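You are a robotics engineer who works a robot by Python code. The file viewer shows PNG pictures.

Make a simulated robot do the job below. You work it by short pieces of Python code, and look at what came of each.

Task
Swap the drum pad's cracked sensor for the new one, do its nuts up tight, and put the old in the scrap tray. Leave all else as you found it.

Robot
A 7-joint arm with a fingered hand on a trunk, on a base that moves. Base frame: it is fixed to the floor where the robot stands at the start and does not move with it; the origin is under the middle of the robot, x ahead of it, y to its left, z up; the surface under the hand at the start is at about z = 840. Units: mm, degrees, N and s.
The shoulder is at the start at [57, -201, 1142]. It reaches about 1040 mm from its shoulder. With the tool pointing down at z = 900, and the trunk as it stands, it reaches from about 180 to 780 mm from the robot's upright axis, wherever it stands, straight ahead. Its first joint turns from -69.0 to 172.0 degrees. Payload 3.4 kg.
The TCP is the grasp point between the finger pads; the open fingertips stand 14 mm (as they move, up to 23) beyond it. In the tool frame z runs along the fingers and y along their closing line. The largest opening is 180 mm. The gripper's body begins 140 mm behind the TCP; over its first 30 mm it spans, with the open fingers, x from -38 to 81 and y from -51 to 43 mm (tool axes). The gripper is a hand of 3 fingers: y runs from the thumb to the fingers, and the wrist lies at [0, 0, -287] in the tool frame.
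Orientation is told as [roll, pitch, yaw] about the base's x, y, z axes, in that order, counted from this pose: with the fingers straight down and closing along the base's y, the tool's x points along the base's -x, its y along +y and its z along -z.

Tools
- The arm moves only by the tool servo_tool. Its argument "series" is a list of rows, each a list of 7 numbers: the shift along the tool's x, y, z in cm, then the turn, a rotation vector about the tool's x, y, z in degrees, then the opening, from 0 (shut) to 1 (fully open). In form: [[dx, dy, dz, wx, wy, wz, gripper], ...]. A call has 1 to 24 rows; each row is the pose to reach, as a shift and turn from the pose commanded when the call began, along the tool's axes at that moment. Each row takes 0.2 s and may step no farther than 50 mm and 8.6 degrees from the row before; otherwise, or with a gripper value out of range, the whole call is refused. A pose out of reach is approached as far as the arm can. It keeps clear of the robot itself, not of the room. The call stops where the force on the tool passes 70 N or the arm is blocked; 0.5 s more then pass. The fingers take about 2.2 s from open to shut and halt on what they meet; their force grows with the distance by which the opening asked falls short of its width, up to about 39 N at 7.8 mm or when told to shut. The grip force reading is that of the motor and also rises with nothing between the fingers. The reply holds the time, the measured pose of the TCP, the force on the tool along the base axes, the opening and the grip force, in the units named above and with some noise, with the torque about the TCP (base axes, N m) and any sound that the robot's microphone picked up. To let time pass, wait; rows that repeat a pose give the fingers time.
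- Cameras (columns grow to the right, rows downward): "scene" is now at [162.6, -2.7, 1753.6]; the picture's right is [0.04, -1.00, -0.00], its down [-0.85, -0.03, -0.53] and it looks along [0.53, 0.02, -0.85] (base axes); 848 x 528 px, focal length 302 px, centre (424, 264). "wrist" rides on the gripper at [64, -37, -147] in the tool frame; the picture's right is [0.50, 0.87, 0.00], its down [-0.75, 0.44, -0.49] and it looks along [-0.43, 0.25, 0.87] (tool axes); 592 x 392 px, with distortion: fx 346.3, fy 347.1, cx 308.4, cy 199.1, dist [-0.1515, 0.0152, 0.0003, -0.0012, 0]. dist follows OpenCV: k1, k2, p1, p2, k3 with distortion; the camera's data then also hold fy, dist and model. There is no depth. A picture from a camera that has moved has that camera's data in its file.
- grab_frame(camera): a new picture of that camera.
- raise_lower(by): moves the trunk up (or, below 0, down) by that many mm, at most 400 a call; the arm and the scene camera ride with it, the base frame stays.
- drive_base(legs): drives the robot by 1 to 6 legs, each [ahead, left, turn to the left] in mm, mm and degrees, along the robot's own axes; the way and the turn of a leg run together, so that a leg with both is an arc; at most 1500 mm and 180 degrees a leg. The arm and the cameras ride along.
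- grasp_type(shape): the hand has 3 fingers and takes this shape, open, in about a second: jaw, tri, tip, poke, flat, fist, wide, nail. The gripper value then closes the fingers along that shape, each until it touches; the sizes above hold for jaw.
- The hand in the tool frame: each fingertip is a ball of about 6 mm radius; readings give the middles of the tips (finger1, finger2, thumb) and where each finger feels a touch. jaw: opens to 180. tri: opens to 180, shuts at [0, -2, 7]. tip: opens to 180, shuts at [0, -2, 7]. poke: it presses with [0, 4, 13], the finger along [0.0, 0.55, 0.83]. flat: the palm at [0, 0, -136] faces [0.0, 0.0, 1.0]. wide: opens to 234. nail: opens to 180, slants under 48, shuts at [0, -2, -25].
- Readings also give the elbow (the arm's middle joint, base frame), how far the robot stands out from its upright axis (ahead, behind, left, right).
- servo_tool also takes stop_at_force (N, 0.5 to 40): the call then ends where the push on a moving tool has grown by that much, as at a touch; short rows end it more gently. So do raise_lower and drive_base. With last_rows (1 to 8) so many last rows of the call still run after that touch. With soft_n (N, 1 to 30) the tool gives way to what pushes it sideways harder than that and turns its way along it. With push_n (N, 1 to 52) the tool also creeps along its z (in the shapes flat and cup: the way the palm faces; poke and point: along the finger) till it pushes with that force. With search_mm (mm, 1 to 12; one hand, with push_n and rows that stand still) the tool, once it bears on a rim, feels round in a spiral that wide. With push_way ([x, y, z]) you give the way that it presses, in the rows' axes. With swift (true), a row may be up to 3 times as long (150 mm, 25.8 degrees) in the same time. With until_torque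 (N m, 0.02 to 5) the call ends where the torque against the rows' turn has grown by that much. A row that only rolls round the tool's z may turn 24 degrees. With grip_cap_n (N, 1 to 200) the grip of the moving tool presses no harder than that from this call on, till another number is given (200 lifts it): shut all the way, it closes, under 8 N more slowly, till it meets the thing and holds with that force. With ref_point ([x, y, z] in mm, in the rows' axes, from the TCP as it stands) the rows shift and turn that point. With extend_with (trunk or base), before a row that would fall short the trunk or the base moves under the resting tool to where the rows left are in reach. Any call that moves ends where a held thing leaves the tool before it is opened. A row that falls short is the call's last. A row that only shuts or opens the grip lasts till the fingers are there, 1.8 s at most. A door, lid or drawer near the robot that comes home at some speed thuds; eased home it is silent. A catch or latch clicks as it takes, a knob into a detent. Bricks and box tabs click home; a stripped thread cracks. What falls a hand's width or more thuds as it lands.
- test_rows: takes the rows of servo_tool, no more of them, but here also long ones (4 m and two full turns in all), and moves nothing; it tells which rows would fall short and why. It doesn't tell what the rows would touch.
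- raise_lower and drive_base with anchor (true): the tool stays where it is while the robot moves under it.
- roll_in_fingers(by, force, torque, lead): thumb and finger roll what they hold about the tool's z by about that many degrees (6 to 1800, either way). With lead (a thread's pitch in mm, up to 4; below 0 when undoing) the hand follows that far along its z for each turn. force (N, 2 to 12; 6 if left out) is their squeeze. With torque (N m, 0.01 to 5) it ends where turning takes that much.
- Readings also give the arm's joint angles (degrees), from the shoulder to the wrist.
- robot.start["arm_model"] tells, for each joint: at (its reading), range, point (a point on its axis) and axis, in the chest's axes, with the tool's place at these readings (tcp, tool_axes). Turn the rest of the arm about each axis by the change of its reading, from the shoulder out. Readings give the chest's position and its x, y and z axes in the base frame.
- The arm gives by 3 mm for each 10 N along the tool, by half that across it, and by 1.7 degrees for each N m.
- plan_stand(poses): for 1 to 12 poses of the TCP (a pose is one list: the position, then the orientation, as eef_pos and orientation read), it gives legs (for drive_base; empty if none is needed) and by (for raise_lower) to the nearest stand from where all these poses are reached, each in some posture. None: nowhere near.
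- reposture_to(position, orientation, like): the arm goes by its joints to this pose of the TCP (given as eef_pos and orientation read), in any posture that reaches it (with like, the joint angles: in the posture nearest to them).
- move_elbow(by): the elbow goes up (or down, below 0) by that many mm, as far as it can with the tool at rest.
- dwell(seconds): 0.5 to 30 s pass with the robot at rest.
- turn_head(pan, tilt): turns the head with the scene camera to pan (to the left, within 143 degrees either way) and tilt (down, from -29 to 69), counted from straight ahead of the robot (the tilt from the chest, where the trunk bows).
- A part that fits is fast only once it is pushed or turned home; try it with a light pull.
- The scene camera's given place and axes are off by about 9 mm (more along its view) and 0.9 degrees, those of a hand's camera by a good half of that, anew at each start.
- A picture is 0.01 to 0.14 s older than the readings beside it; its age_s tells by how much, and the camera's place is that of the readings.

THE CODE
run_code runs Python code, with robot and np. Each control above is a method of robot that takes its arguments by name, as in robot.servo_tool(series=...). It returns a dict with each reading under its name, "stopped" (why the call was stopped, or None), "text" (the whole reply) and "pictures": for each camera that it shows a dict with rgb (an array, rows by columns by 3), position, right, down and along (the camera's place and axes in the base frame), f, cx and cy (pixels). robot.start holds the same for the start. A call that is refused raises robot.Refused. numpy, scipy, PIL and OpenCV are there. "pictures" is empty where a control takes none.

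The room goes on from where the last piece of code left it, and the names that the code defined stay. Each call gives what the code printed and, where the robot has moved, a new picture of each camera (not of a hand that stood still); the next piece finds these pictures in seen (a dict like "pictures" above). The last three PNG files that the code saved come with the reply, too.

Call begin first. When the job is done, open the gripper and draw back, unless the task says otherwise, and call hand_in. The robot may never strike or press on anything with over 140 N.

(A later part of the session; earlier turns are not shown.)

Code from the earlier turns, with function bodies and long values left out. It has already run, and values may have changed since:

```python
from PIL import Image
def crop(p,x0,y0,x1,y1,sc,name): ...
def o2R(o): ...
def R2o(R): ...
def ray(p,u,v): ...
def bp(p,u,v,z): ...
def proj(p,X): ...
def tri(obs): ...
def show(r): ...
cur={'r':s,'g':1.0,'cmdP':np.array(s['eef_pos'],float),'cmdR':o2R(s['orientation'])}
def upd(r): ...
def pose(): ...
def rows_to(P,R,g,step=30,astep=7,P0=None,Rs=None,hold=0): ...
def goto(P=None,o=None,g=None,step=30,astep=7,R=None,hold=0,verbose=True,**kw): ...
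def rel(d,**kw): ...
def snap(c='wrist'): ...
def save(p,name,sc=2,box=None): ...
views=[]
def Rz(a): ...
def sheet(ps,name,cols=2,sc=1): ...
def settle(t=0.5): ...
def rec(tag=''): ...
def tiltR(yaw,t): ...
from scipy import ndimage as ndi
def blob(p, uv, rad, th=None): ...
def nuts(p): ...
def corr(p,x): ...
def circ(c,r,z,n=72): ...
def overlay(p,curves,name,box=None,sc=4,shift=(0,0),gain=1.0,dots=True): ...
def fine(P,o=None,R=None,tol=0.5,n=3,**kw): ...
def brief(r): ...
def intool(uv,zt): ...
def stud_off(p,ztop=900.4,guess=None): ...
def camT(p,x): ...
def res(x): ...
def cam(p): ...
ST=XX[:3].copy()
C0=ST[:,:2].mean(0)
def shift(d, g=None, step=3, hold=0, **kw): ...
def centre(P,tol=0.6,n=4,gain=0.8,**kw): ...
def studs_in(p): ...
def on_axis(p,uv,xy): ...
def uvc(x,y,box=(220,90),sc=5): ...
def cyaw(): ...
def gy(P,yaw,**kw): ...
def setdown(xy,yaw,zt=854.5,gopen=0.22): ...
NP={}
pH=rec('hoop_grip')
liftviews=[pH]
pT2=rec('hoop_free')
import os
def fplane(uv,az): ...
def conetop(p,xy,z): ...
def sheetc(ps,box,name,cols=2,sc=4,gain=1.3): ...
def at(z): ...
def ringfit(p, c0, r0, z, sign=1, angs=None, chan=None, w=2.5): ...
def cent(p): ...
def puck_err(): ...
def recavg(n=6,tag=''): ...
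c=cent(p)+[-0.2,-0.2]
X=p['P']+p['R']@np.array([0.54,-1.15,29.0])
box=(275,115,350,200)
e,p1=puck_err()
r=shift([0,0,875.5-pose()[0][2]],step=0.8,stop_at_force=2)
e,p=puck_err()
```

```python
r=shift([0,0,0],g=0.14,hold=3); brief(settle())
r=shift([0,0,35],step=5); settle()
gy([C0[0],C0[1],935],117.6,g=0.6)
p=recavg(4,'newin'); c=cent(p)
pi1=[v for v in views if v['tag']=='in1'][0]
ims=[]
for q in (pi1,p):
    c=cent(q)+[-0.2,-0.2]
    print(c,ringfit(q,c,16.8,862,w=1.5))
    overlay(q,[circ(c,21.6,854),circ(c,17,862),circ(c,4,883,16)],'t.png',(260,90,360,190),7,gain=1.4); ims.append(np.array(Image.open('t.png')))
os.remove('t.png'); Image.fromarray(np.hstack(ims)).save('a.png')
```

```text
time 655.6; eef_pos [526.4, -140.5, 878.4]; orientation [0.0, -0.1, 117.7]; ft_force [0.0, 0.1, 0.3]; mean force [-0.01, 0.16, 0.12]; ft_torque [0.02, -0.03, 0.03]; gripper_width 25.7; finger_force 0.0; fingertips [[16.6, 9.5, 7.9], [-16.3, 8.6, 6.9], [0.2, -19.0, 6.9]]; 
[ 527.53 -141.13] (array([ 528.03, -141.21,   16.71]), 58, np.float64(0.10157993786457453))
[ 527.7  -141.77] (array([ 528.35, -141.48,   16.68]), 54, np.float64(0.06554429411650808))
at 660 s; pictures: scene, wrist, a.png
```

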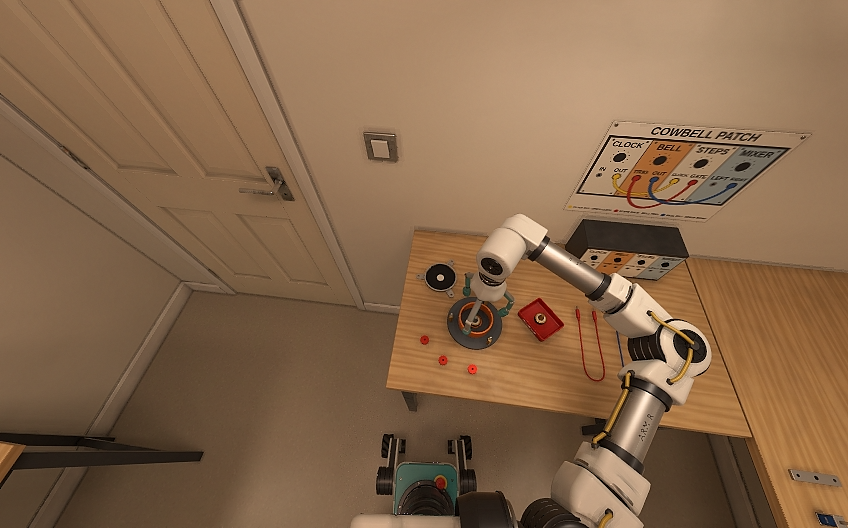

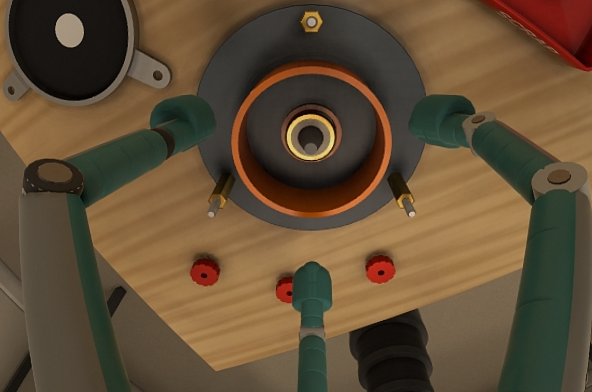

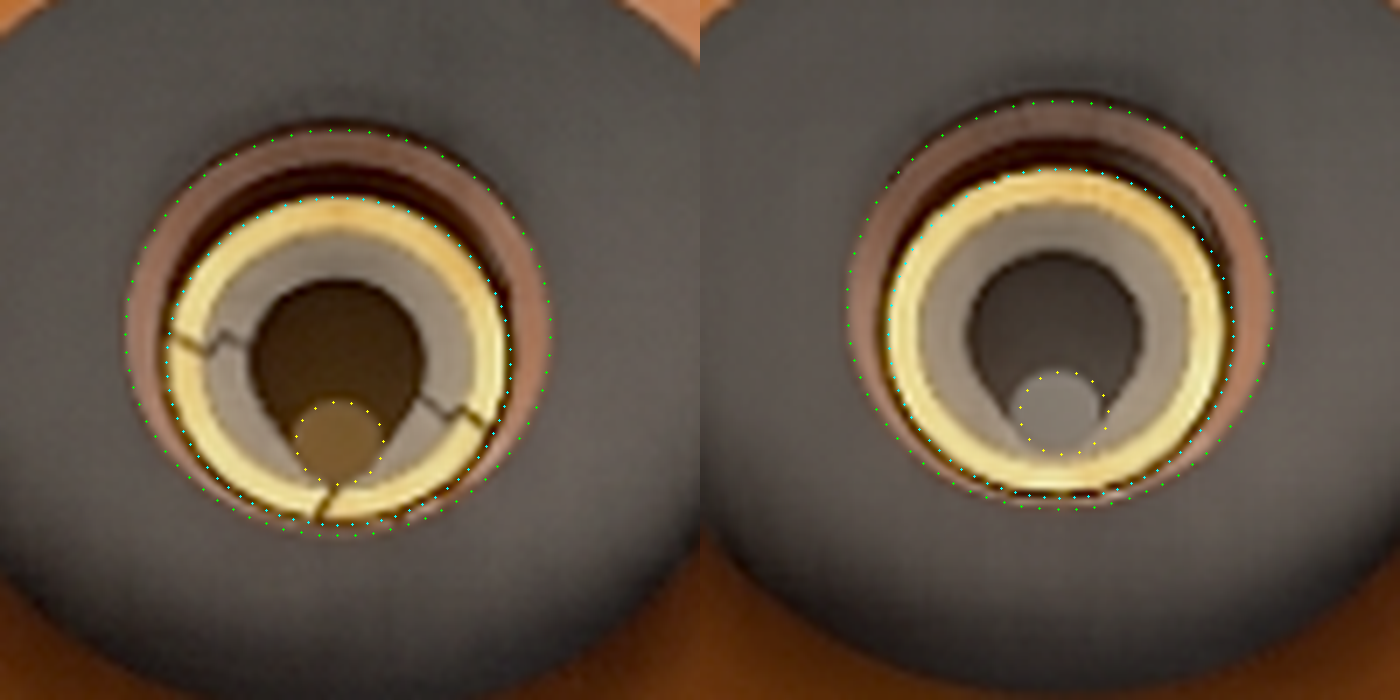

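```python
gy([C0[0],C0[1],950],117.6)
gy([688,-38,950],117.6,g=0.68)
gy([688,-38,880],117.6,step=15)
p=rec()
def hoopc(p,z=843.5):
    q=cam(p); uv=blob(p,blob(p,proj(q,[688,-38,z]),34),32); return bp(q,*uv,z)
print(hoopc(p),hoopc(pT2),pT2['P'])
H=hoopc(p)
r=shift(np.r_[H[:2],860]-pose()[0],step=3,stop_at_force=2); p=rec(); H=hoopc(p); print(H,p['P'])
r=shift(np.r_[H[:2]-pose()[0][:2],-9],step=1,stop_at_force=1.5); brief(settle())
p=rec(); print(hoopc(p),p['P']); sheet([pT2,p],'a.png',2,1.3)
```

```text
[684.57 -38.8  843.5 ] [685.79 -37.62 843.5 ] [687.9 -37.6 853.5]
[686.75 -37.65 843.5 ] [686.2 -38.9 858.1]
STOP stopped in row 6: the force on the tool changed by as much as was asked; the commanded pose now lies on the row's line, as far along as the tool got
time 671.2; eef_pos [683.8, -38.3, 855.0]; orientation [-0.2, 0.3, 117.2]; ft_force [0.1, -0.3, 0.5]; mean force [-0.39, 0.08, 0.75]; ft_torque [0.02, 0.02, 0.02]; gripper_width 122.7; finger_force 0.0; fingertips [[58.3, 34.5, 7.9], [-59.2, 33.9, 6.9], [0.1, -65.6, 6.2]]; touch [None, [-60.9, 34.6, 14.3], None]; 
[685.12 -38.13 843.5 ] [683.8 -38.3 855. ]
at 672 s; pictures: scene, wrist, a.png
```

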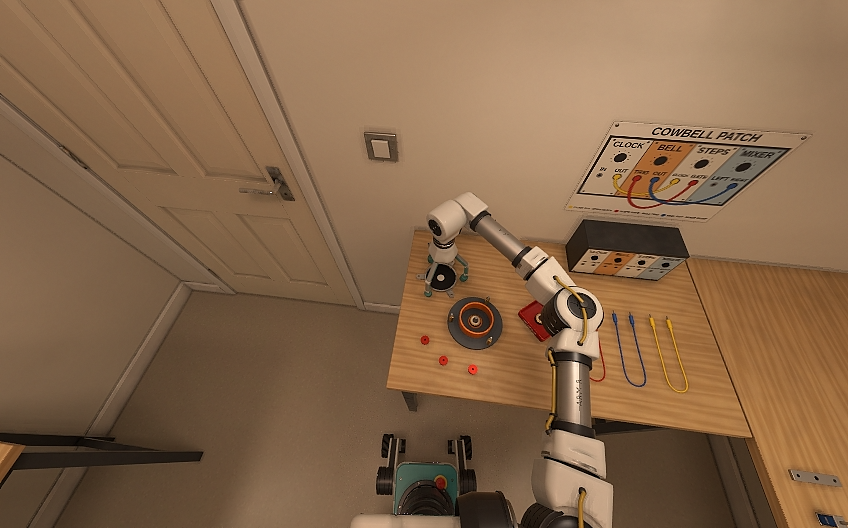

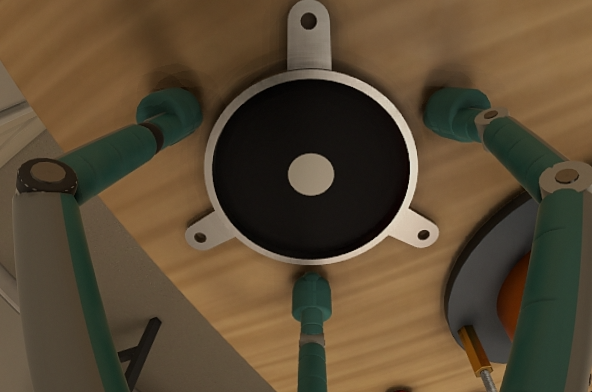

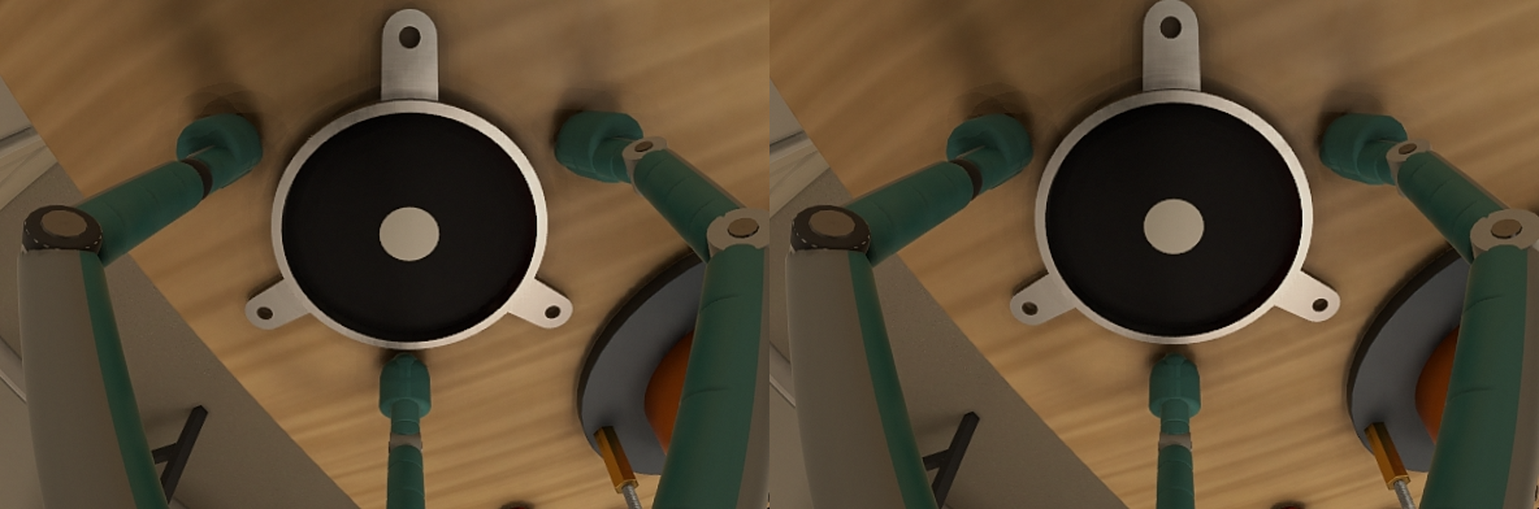

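```python
r=shift([1.0,0.2,0],g=0.6,hold=2); brief(settle())
r=shift([0,0,-3],step=0.7,stop_at_force=1.5); brief(settle())
r=shift([0,0,0],g=0.0,hold=3,grip_cap_n=7); brief(settle())
r=shift([0,0,0],g=0.0,hold=3,grip_cap_n=11); brief(settle()); p1=rec(); ZH=pose()[0][2]
r=shift([0,0,15],step=3); brief(settle()); p2=rec(); sheet([p1,p2],'a.png',2,1.3)
```

```text
time 673.5; eef_pos [683.8, -37.9, 854.8]; orientation [-0.2, 0.3, 117.2]; ft_force [0.0, -0.5, 1.6]; mean force [0.24, -0.24, 0.77]; ft_torque [0.05, 0.06, 0.02]; gripper_width 108.9; finger_force 0.0; fingertips [[52.9, 30.9, 7.3], [-51.8, 30.3, 7.5], [-0.1, -60.7, 7.3]]; touch [None, [-54.0, 31.3, 14.3], None]; 
STOP stopped in row 5: the force on the tool changed by as much as was asked; the commanded pose now lies on the row's line, as far along as the tool got
time 675.5; eef_pos [686.1, -37.3, 854.6]; orientation [0.0, 0.1, 117.3]; ft_force [-0.1, -0.2, 0.3]; mean force [-0.13, -0.12, 0.24]; ft_torque [0.02, 0.03, 0.01]; gripper_width 108.6; finger_force 0.0; fingertips [[53.1, 30.3, 7.0], [-52.2, 30.5, 6.6], [-0.1, -60.7, 7.3]]; 
time 677.4; eef_pos [686.1, -37.3, 854.7]; orientation [0.0, 0.1, 117.3]; ft_force [-0.3, 0.1, 1.0]; mean force [0.32, -0.27, 0.25]; ft_torque [0.02, 0.02, -0.02]; gripper_width 101.9; finger_force 6.7; fingertips [[49.6, 29.4, 7.2], [-49.9, 29.0, 6.3], [0.6, -56.1, 6.5]]; touch [[46.4, 26.7, 7.2], [-47.1, 26.9, 7.7], [0.0, -52.3, 6.9]]; 
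time 678.8; eef_pos [686.1, -37.3, 854.5]; orientation [0.0, 0.2, 117.3]; ft_force [0.3, 0.4, 1.3]; mean force [0.35, 0.15, -0.27]; ft_torque [0.0, 0.06, 0.03]; gripper_width 100.0; finger_force 11.0; fingertips [[49.6, 29.4, 7.2], [-49.9, 29.0, 6.3], [0.6, -56.1, 6.5]]; touch [[45.5, 27.2, 6.0], [-47.2, 27.0, 6.7], [0.3, -52.6, 6.3]]; 
time 681.2; eef_pos [685.1, -38.5, 870.5]; orientation [0.0, 0.2, 117.3]; ft_force [0.6, -0.1, -0.4]; mean force [0.22, 0.07, -0.47]; ft_torque [-0.01, 0.01, -0.02]; gripper_width 99.9; finger_force 11.1; fingertips [[49.5, 29.1, 6.9], [-49.2, 29.5, 7.2], [0.6, -56.1, 6.5]]; touch [[45.8, 27.6, 7.1], [-46.3, 27.1, 6.3], [0.2, -51.7, 7.4]];
at 682 s; pictures: scene, wrist, a.png
```

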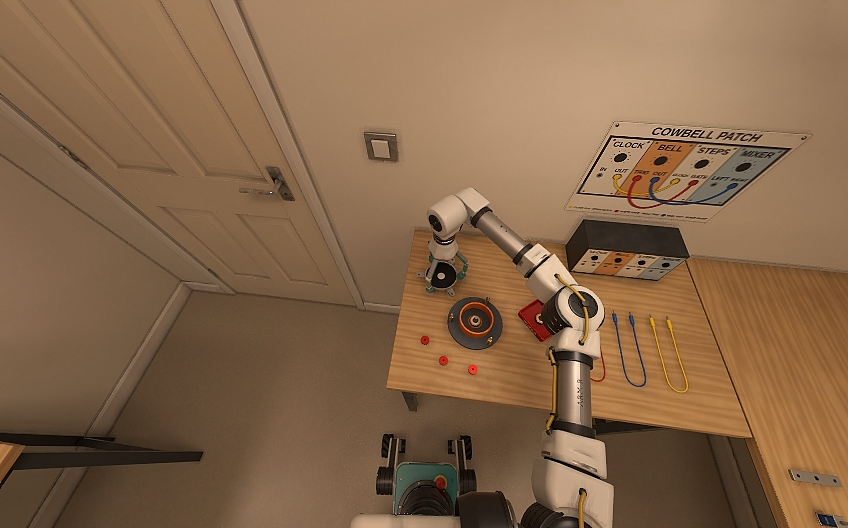

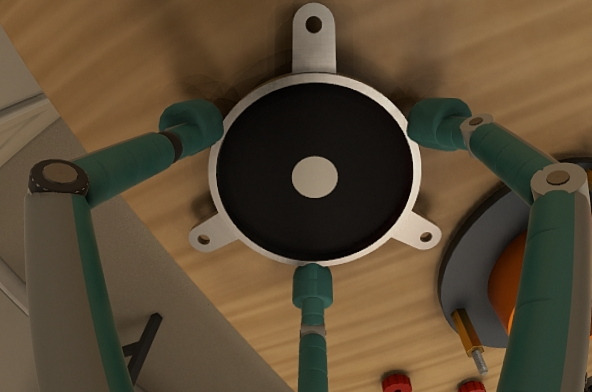

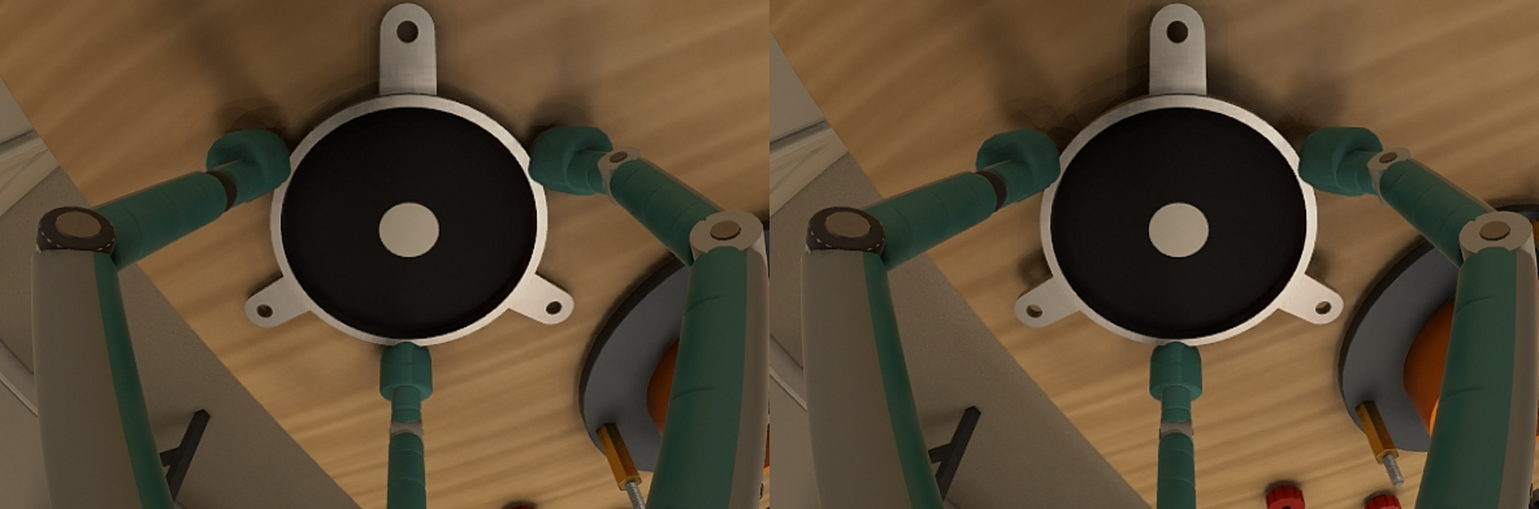

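```python
r=shift([0,0,75],step=10); settle()
pa=recavg(4,'hoop_air2')
def holefit(p,uv,zt,R=3.75):
    # hole centre in tool frame from edge points (lug is greyer/bluer than what is seen through)
    q={**p,'P':np.zeros(3),'R':np.eye(3)}; c0=intool(uv,zt)[:2]
    for i in range(2):
        x,n,e=ringfit(q,c0,R,zt,sign=-1,chan=lambda im:im[...,2],w=1.8,angs=np.arange(0,360,12)); c0=x[:2]
    return x,n,e
po=[v for v in views if v['tag']=='hoop_air'][0]
HO=[holefit(po,uv,6.3) for uv in [(202,245),(429,245),(316,28)]]
HN=[holefit(pa,uv,10.5) for uv in [(203,239),(426,237),(313.5,24.5)]]
for h in HO+HN: print(h)
HOt=np.array([h[0][:2] for h in HO]); HNt=np.array([h[0][:2] for h in HN])
def ring3(H): 
    c=H.mean(0); d=H-c; return c,np.hypot(*d.T),np.degrees(np.arctan2(d[:,1],d[:,0]))
print(ring3(HOt)); print(ring3(HNt))
for q in (pH,pi1,[v for v in views if v['tag']=='newin'][0]):
    print(ring3(np.array([x[1][:2] for x in studs_in(q)])),R2o(q['R']))
gy([529,-141,945],117.6,step=20)
gy([529,-141,923],117.6,step=5)
p=recavg(4); sheet([liftviews[3],p],'a.png',2,1.3)
```

```text
(array([-67.78, -35.24,   3.57]), 24, np.float64(0.07015898216296446))
(array([-2.35, 79.61,  3.57]), 30, np.float64(0.06586116988161517))
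(array([ 63.77, -35.25,   3.69]), 30, np.float64(0.03872867431075888))
(array([-66.72, -35.75,   3.67]), 21, np.float64(0.07801426879565687))
(array([-0.55, 78.13,  3.63]), 30, np.float64(0.06397023968765869))
(array([ 64.46, -36.82,   3.68]), 30, np.float64(0.03758937242520677))
(array([-2.12,  3.04]), array([76.01, 76.57, 76.21]), array([-149.76,   90.17,  -30.16]))
(array([-0.93,  1.85]), array([75.77, 76.28, 75.98]), array([-150.25,   89.71,  -30.6 ]))
(array([ 527.  , -140.07]), array([75.55, 76.05, 75.89]), array([  87.34, -152.74,  -32.37])) [ -0.2   0.2 117.7]
(array([ 527.73, -140.93]), array([75.12, 75.56, 75.3 ]), array([  87.28, -152.69,  -32.42])) [ -0.1   0.  117.7]
(array([ 527.9 , -141.57]), array([74.94, 75.47, 75.2 ]), array([  87.4 , -152.6 ,  -32.25])) [  0.   -0.1 117.7]
at 690 s; pictures: scene, wrist, a.png
```

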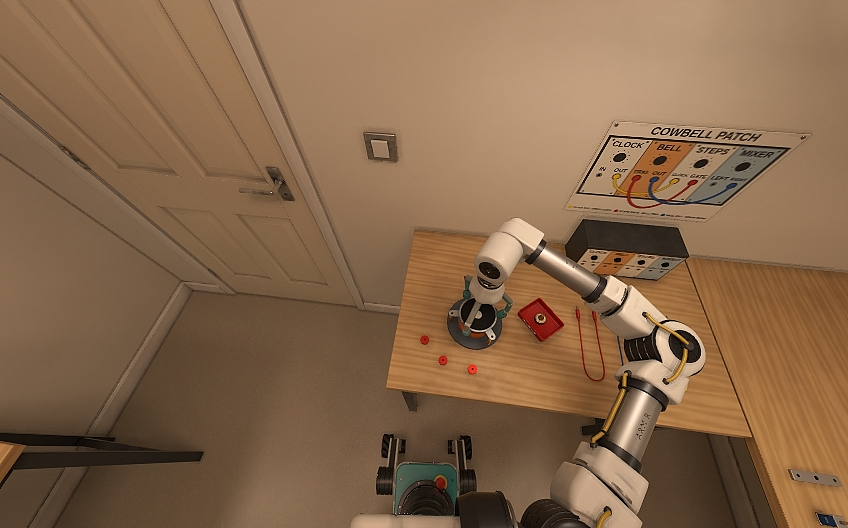

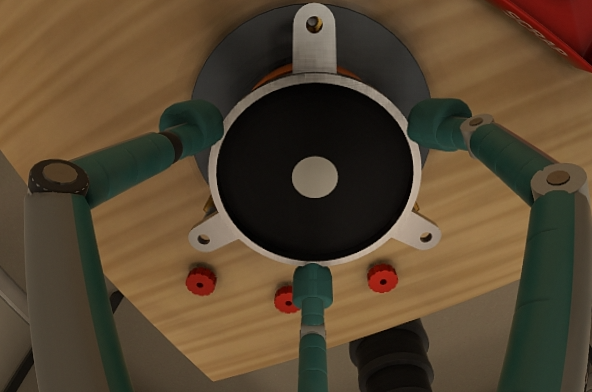

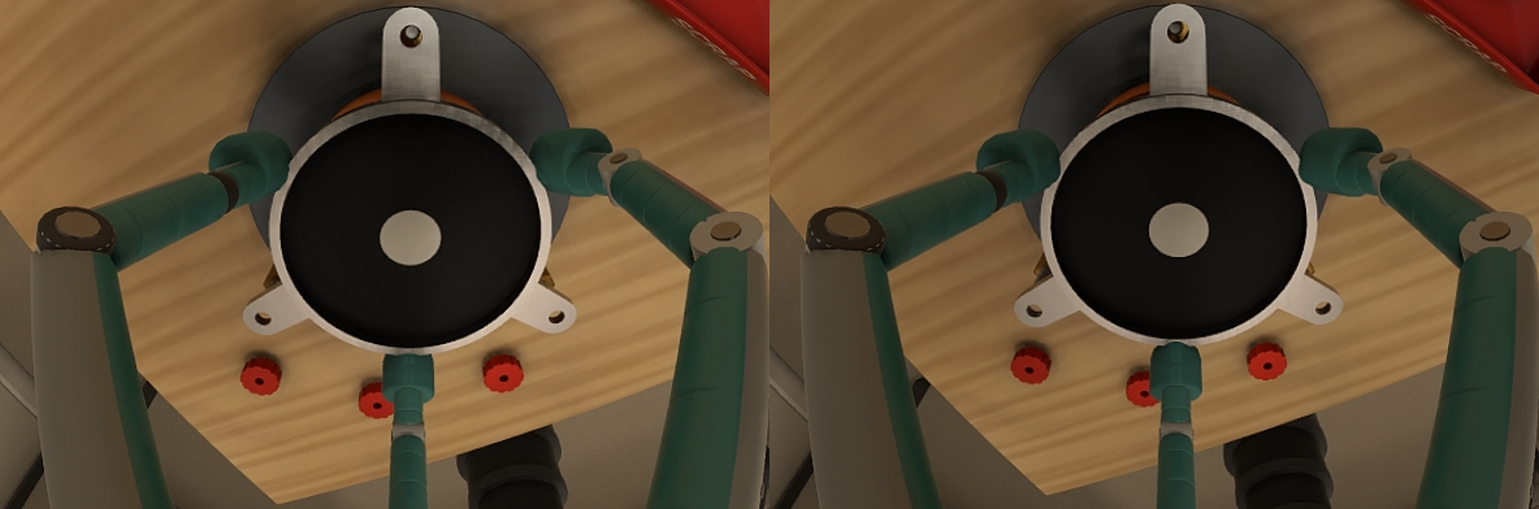

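```python
def platefit(p):
    angs=np.r_[np.arange(-85,-45,3),np.arange(-20,20,3),np.arange(40,60,3),np.arange(-125,-105,3)]
    return ringfit(p,np.array([527.5,-141]),86.3,849,sign=-1,chan=lambda im:im[...,0]-im[...,2],w=4,angs=angs)
def nutpos(p):
    q=cam(p); out=[]
    im=p['rgb'].astype(float); m=(im[...,0]>3*im[...,1])&(im[...,0]>50); m=ndi.binary_fill_holes(ndi.binary_closing(m))
    lab,n=ndi.label(m)
    for j in (0,2):
        uv=proj(q,[*NP[j][:2],850]); k=lab[int(uv[1]),int(uv[0])]
        c=ndi.center_of_mass(lab==k); out.append(bp(q,c[1],c[0],849)[:2])
    return np.array(out)
def hoop_err(p,H=None):
    H=HNt if H is None else H
    q=cam(p); uv=blob(p,proj(q,[591.5,-181.3,901]),5); S=bp(q,*uv,901)[:2]
    Hw=np.array([p['P']+p['R']@np.r_[h,12] for h in H])[:,:2]
    return S-Hw[2],S,Hw.mean(0)
for q in liftviews[:4]:
    n=nutpos(q); d=n[0]-n[1]
    print(q['P'],platefit(q)[0],n.mean(0),np.degrees(np.arctan2(d[1],d[0])),hoop_err(q,HOt))
print(cur['r']['orientation'])
goto(pose()[0]+[0,0,-5],[0,0,117.1],step=2,stop_at_force=2,verbose=False)
p=recavg(4); q=p; n=nutpos(q); d=n[0]-n[1]
print(q['P'],R2o(q['R']),platefit(q)[0],n.mean(0),np.degrees(np.arctan2(d[1],d[0])),hoop_err(q))
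sheetc([liftviews[2],liftviews[3],p],(285,0,345,60),'a.png',3,8)
```

```text
[ 529.  -140.4  893.8] [ 526.9  -140.41   86.09] [427.41 -56.71] 58.30578025966776 (array([ 1.23, -0.08]), array([ 591.14, -180.57]), array([ 525.38, -139.95]))
[ 530.2 -141.8  898.9] [ 527.7  -142.47   86.07] [427.85 -58.47] 58.3701742133277 (array([ 0.6, -0.3]), array([ 591.7 , -182.19]), array([ 526.58, -141.35]))
[ 529.6 -140.8  906.6] [ 526.83 -140.5    86.11] [426.77 -56.24] 58.32247615962418 (array([0.65, 0.25]), array([ 591.15, -180.62]), array([ 525.97, -140.34]))
[ 528.4 -139.8  914.3] [ 526.32 -141.05   86.01] [426.1  -56.84] 58.45802800590837 (array([ 3.46, -2.6 ]), array([ 592.83, -182.37]), array([ 524.77, -139.34]))
[-0.1, 0.5, 117.6]
[ 526.8 -141.6  920.7] [ -0.2   0.  117.2] [ 526.97 -141.63   86.16] [426.52 -57.22] 58.4017910921425 (array([3.87, 1.03]), array([ 592.92, -181.06]), array([ 524.76, -141.6 ]))
at 692 s; pictures: scene, wrist, a.png
```

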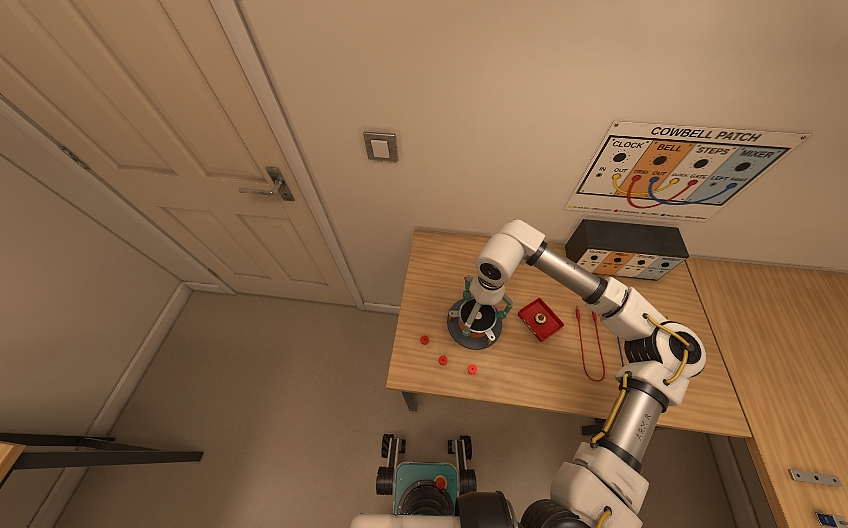

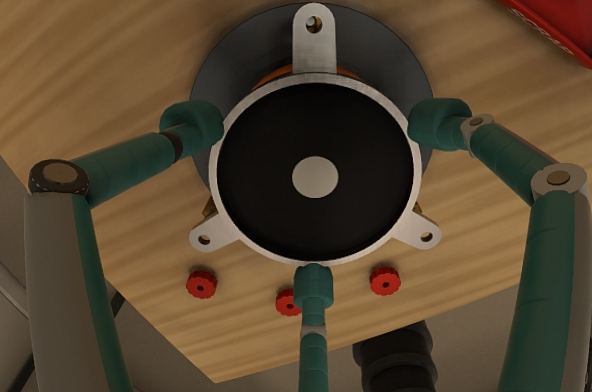

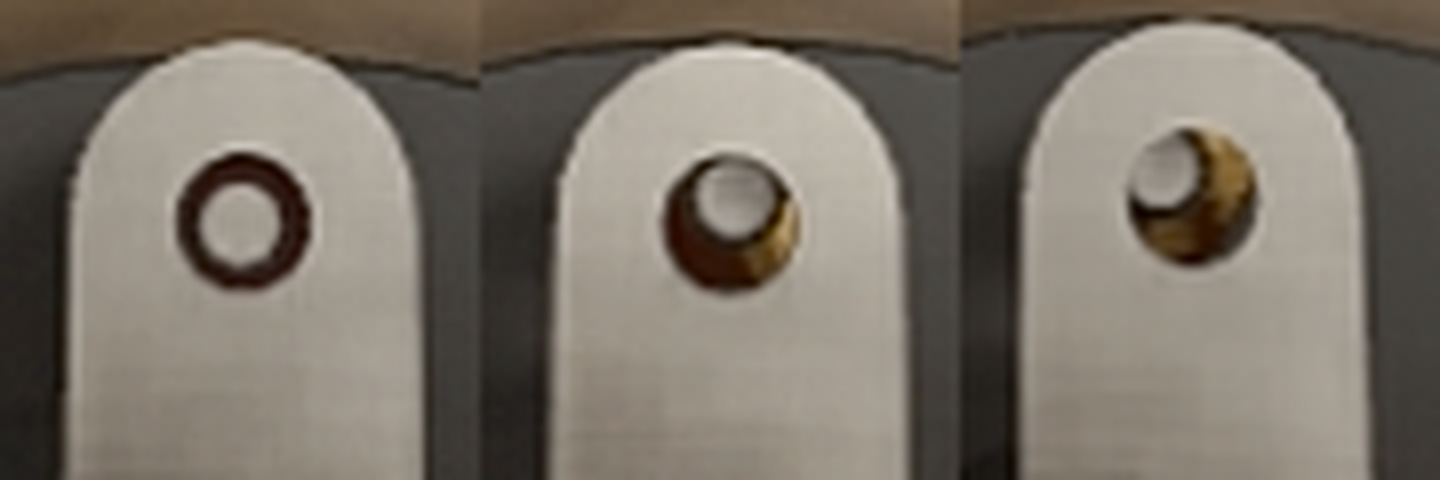

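```python
def herr():
    p=recavg(2); Hc=np.mean([p['P']+p['R']@np.r_[h,12] for h in HNt],0)[:2]
    return platefit(p)[0][:2]-Hc-[0.5,-0.3],p
shift([1.7,0.4,-2.5],stop_at_force=2); e,p=herr(); print(p['P'],e)
for i in range(4):
    if np.linalg.norm(e)<0.6: break
    shift([*(e*0.6),0]); e,p=herr(); print(p['P'],e)
p1=p
r=shift([0,0,910-pose()[0][2]],step=0.8,stop_at_force=2); e,p=herr(); print(p['P'],e); brief(cur['r'])
sheetc([p1,p],(170,0,460,280),'a.png',2,2.6)
```

```text
[ 527.8 -140.8  917.9] [ 0.58 -0.82]
[ 529.7 -141.6  916. ] [ 0.44 -0.22]
[ 529.3 -140.8  911.4] [-0.12  0.1 ]
time 696.9; eef_pos [529.3, -140.8, 911.4]; orientation [-0.2, 0.0, 117.2]; ft_force [-0.4, -0.6, -1.0]; mean force [0.08, 0.61, -0.94]; ft_torque [-0.01, -0.04, 0.0]; gripper_width 99.6; finger_force 10.9; fingertips [[48.6, 30.4, 6.8], [-49.0, 28.5, 7.2], [0.0, -54.3, 6.9]]; touch [[46.1, 27.8, 6.9], [-45.6, 28.4, 7.0], [0.5, -52.7, 7.1]];
at 697 s; pictures: scene, wrist, a.png
```

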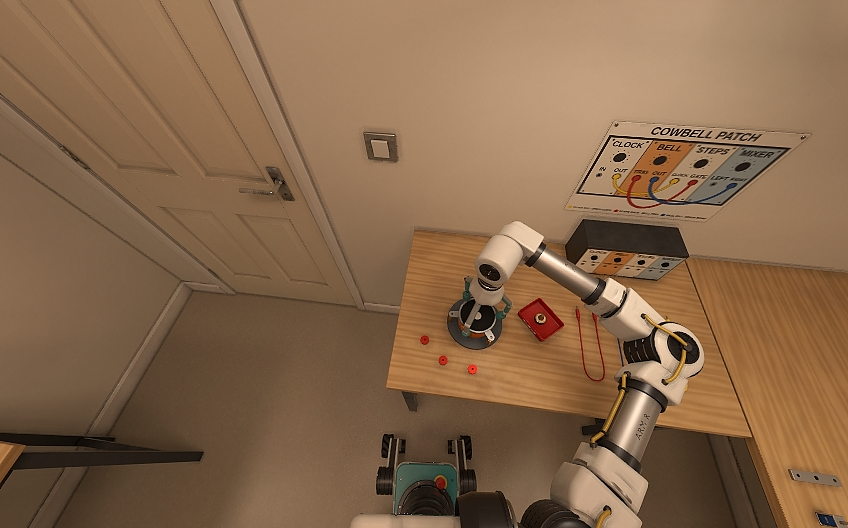

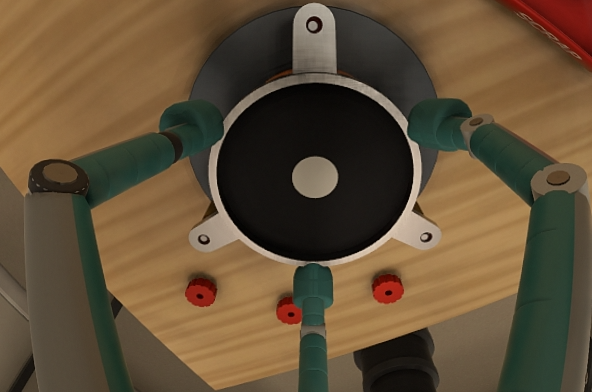

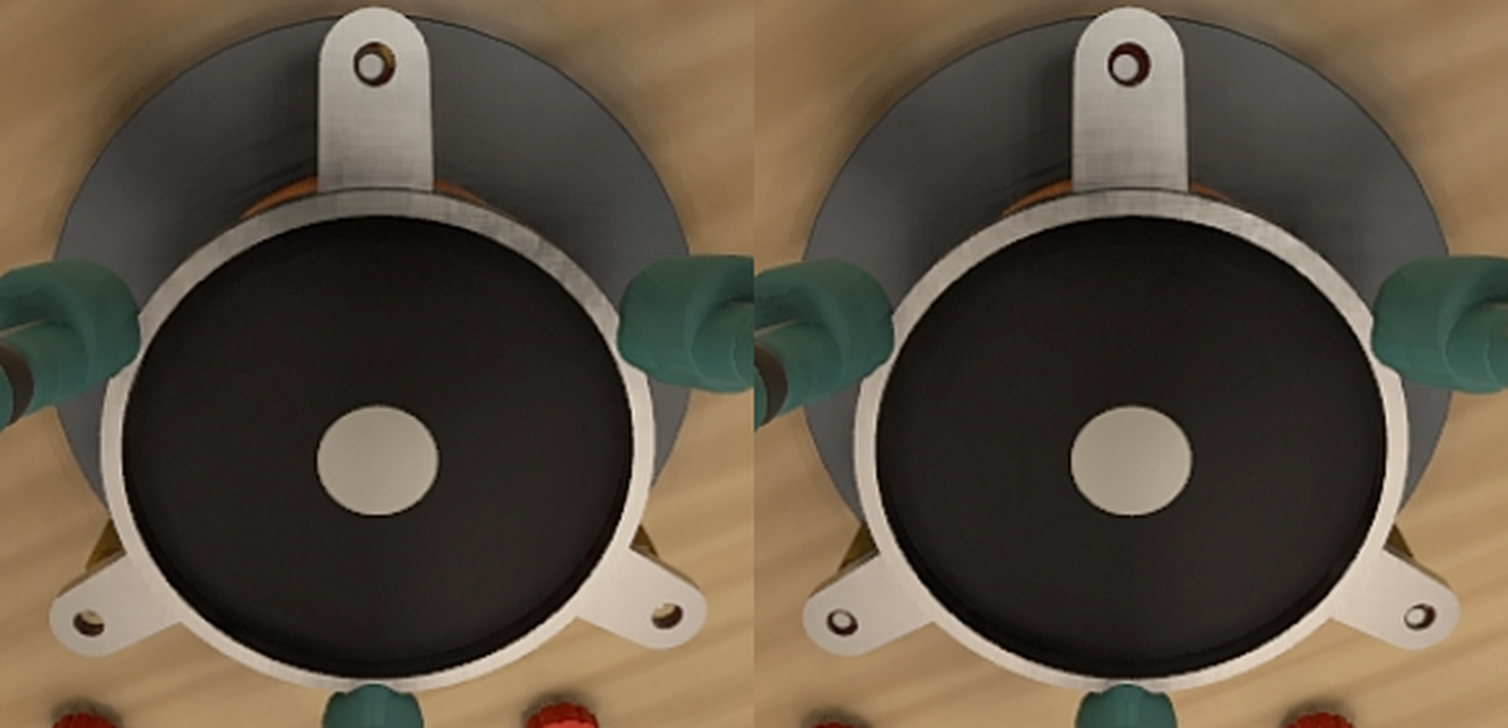

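```python
r=shift([0,0,-17],step=1.2,stop_at_force=3); p=rec(); brief(cur['r'])
sheet([pH,p],'a.png',2,1.3)
```

```text
STOP stopped in row 15: the force on the tool changed by as much as was asked; the commanded pose now lies on the row's line, as far along as the tool got
time 701.0; eef_pos [529.4, -141.1, 897.7]; orientation [-0.1, 0.0, 117.2]; ft_force [-0.1, 0.0, 1.4]; mean force [0.08, 0.26, 1.0]; ft_torque [-0.04, 0.05, -0.03]; gripper_width 99.6; finger_force 11.0; fingertips [[48.6, 30.4, 6.8], [-49.0, 28.5, 7.2], [0.0, -54.3, 6.9]]; touch [[45.8, 27.8, 6.6], [-46.2, 28.3, 7.2], [-0.1, -51.8, 6.8]];
at 701 s; pictures: scene, wrist, a.png
```

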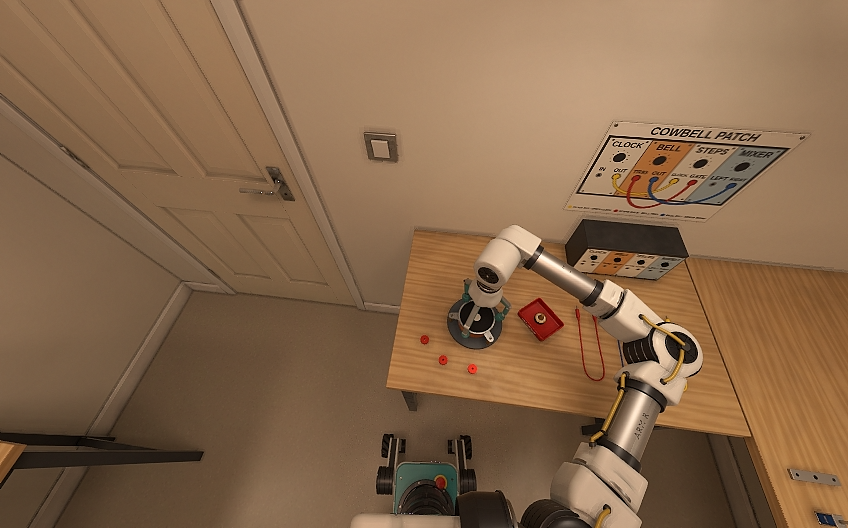

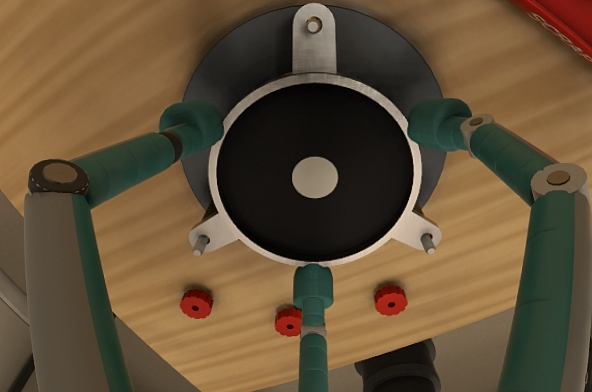

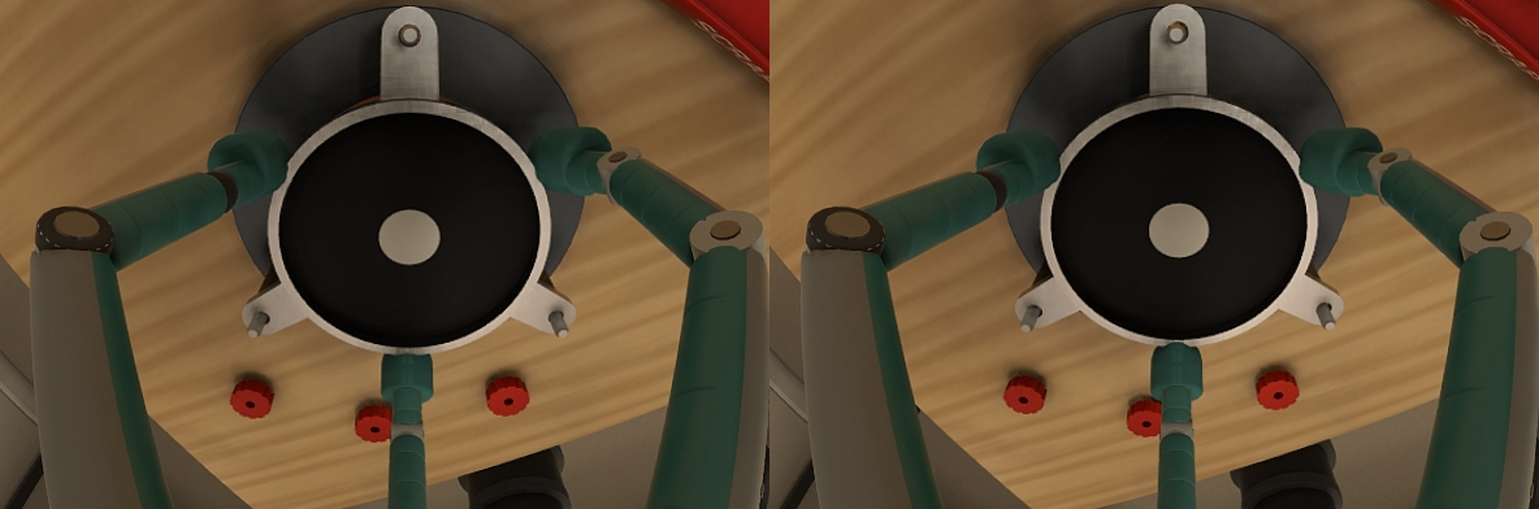

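```python
r=shift([0,0,0],g=0.7,hold=3); settle()
r=shift([0,0,50],step=8); ph=recavg(3,'hoop_back'); print(studs_in(ph))
def holepos(p,guess,z):
    # dark hole in the red top of a nut
    q=cam(p); uv=proj(q,[guess[0],guess[1],z]); im=p['rgb'].astype(float); g=-im[...,0]
    u,v=int(round(uv[0])),int(round(uv[1])); rad=13; sub=g[v-rad:v+rad+1,u-rad:u+rad+1]
    t=(np.median(sub)+np.percentile(sub,97))/2; lab,n=ndi.label(sub>t)
    cs=ndi.center_of_mass(sub>t,lab,range(1,n+1)); ar=np.bincount(lab.ravel())[1:]
    k=np.argmin([np.hypot(c[0]-rad,c[1]-rad)+(100 if a<25 else 0) for c,a in zip(cs,ar)]); c=cs[k]
    uv=np.array([u-rad+c[1],v-rad+c[0]]); return bp(q,*uv,z),uv,ar[k]
def pick(j,yaw,zg=858.2):
    xy=NP[j][:2]
    gy([xy[0],xy[1],950],yaw,g=0.22)
    gy([xy[0],xy[1],880],yaw,step=15)
    p=rec(); X,uv,a=holepos(p,xy,853.7); print(X,uv,a)
    shift(np.r_[X[:2],zg+3]-pose()[0],step=3,stop_at_force=2); p=rec(); X,uv,a=holepos(p,X,853.7); print(X,uv,a,p['P'])
    print(centre(np.r_[X[:2],zg],tol=0.9,stop_at_force=2,n=3))
    p1=rec()
    r=shift([0,0,0],g=0.0,hold=4,grip_cap_n=7); p2=rec(); brief(cur['r'])
    zt=p2['P'][2]-853.7
    r=shift([0,0,20],step=4); p3=rec(); brief(cur['r'])
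    X,uv,a=holepos(p3,p3['P'],p3['P'][2]-zt); t=intool(uv,zt); print('in hand',t,uv,a)
    sheetc([p1,p2,p3],(250,120,380,240),'a.png',3,4)
    return t
tN=pick(0,57.6)
```

```text
[(0, array([531.6, -67. , 901. ])), (1, array([ 461.3, -176.4,  901. ])), (2, array([ 591.6, -182. ,  901. ]))]
[467.7   10.71 853.7 ] [313.   167.56] 77
[468.86  10.48 853.7 ] [312.28 176.1 ] 98 [468.8  11.3 862.8]
[468.3  10.4 858. ]
time 717.9; eef_pos [468.3, 10.5, 858.0]; orientation [0.4, -0.1, 57.5]; ft_force [0.1, 0.0, -0.5]; mean force [0.15, 0.07, -0.07]; ft_torque [0.03, 0.02, 0.03]; gripper_width 21.6; finger_force 6.9; fingertips [[13.6, 8.5, 6.8], [-14.8, 7.8, 6.7], [0.1, -15.9, 6.7]]; touch [[10.4, 6.6, 7.2], [-11.6, 6.9, 6.7], [-0.3, -12.2, 7.0]]; 
time 719.8; eef_pos [469.2, 10.3, 877.8]; orientation [0.4, -0.2, 57.5]; ft_force [0.4, -0.5, -0.2]; mean force [0.17, -0.14, -0.04]; ft_torque [0.01, 0.01, 0.05]; gripper_width 22.0; finger_force 7.0; fingertips [[13.6, 8.5, 6.8], [-14.8, 7.8, 6.7], [0.1, -15.9, 6.7]]; touch [[10.3, 6.0, 6.5], [-12.2, 7.3, 6.9], [0.0, -11.9, 6.7]]; 
in hand [-2.09  0.93  4.3 ] [312.25 185.59] 93
at 720 s; pictures: scene, wrist, a.png
```

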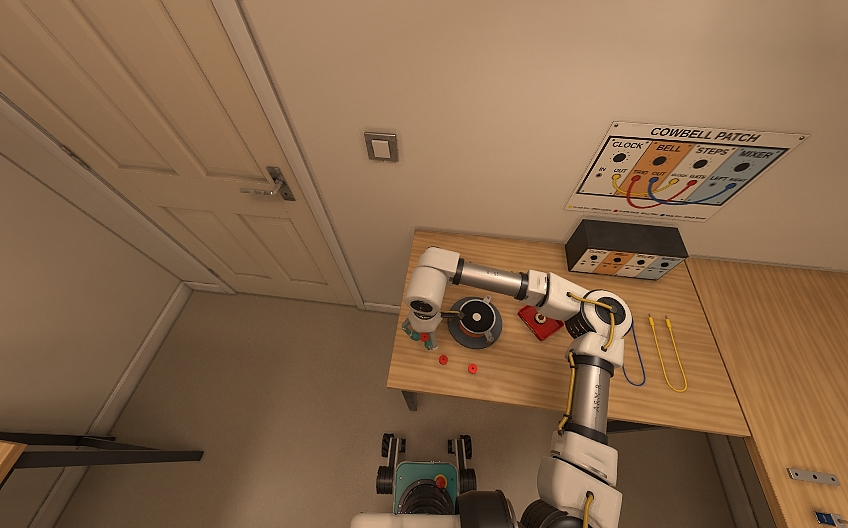

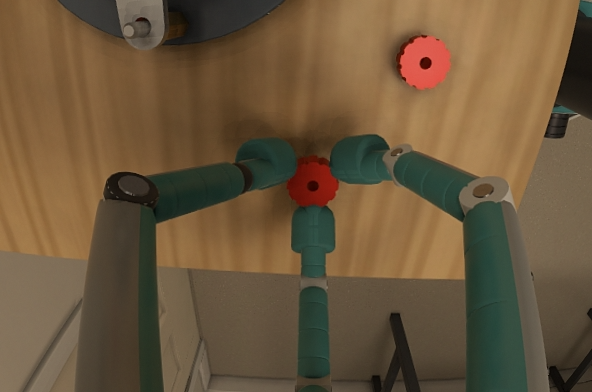

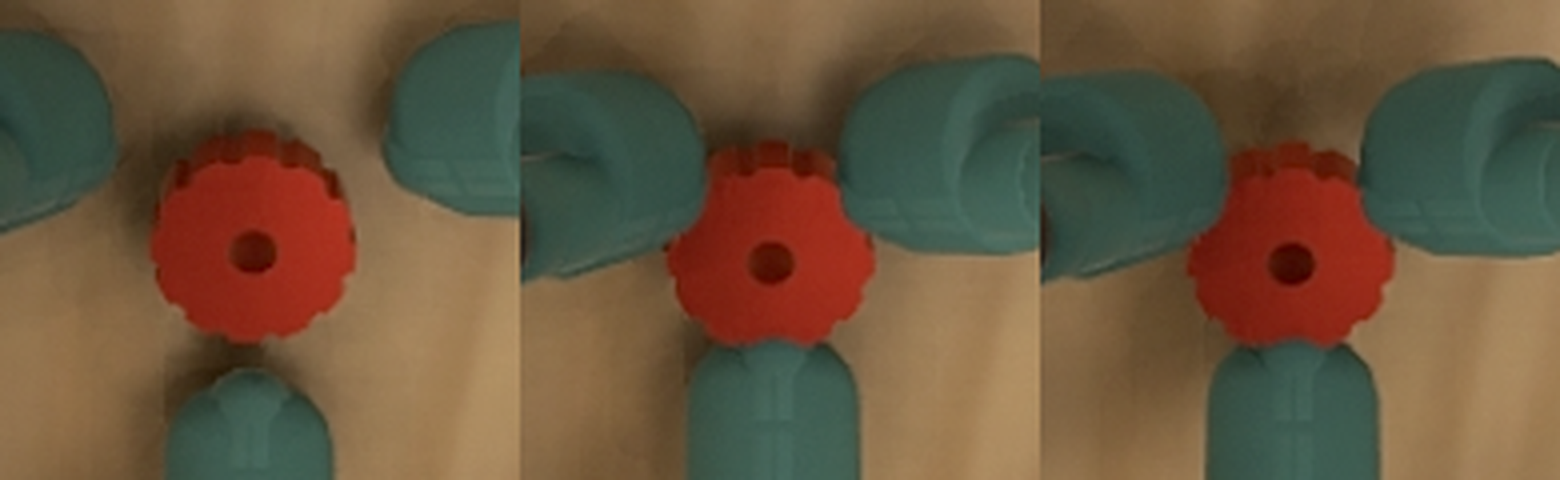

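```python
def hoopfit(p,j):
    a0=np.degrees(np.arctan2(*(ST[j,:2]-C0)[::-1]))
    angs=a0+np.r_[np.arange(-110,-44,3),np.arange(-12,13,3),np.arange(45,111,3)]
    x,n,e=ringfit(p,C0,51.2,892,sign=-1,chan=lambda im:np.log(im.mean(2)+10),w=3,angs=angs)
    return x,n,e
def dotfit(p):
    q=cam(p); angs=[a for a in np.arange(0,360,8) if proj(q,[C0[0]+15*np.cos(np.radians(a)),C0[1]+15*np.sin(np.radians(a)),885.6])[1]>1]
    return ringfit(p,C0,12.2,885.6,sign=1,chan=lambda im:im.mean(2),w=3.5,angs=angs)
def over(j,yaw,t):
    R=o2R([0,0,yaw]); off=(R@t)[:2]
    shift([0,0,955-pose()[0][2]],step=12); settle()
    gy([*(ST[j,:2]-off),958],yaw,step=20)
    p=recavg(3); q=cam(p)
    print(hoopfit(p,j),dotfit(p))
    u=proj(q,ST[j]); overlay(p,[ST[j],circ(ST[j],2.1,901,12)],'a.png',(270,110,355,200),10,gain=1.3)
    return p
p=over(0,57.6,tN)
```

```text
(array([ 526.83, -144.35,   50.47]), 36, np.float64(0.0962241918593989)) (array([ 526.77, -144.28,   12.15]), 45, np.float64(0.0394201765764528))
at 725 s; pictures: scene, wrist, a.png
```

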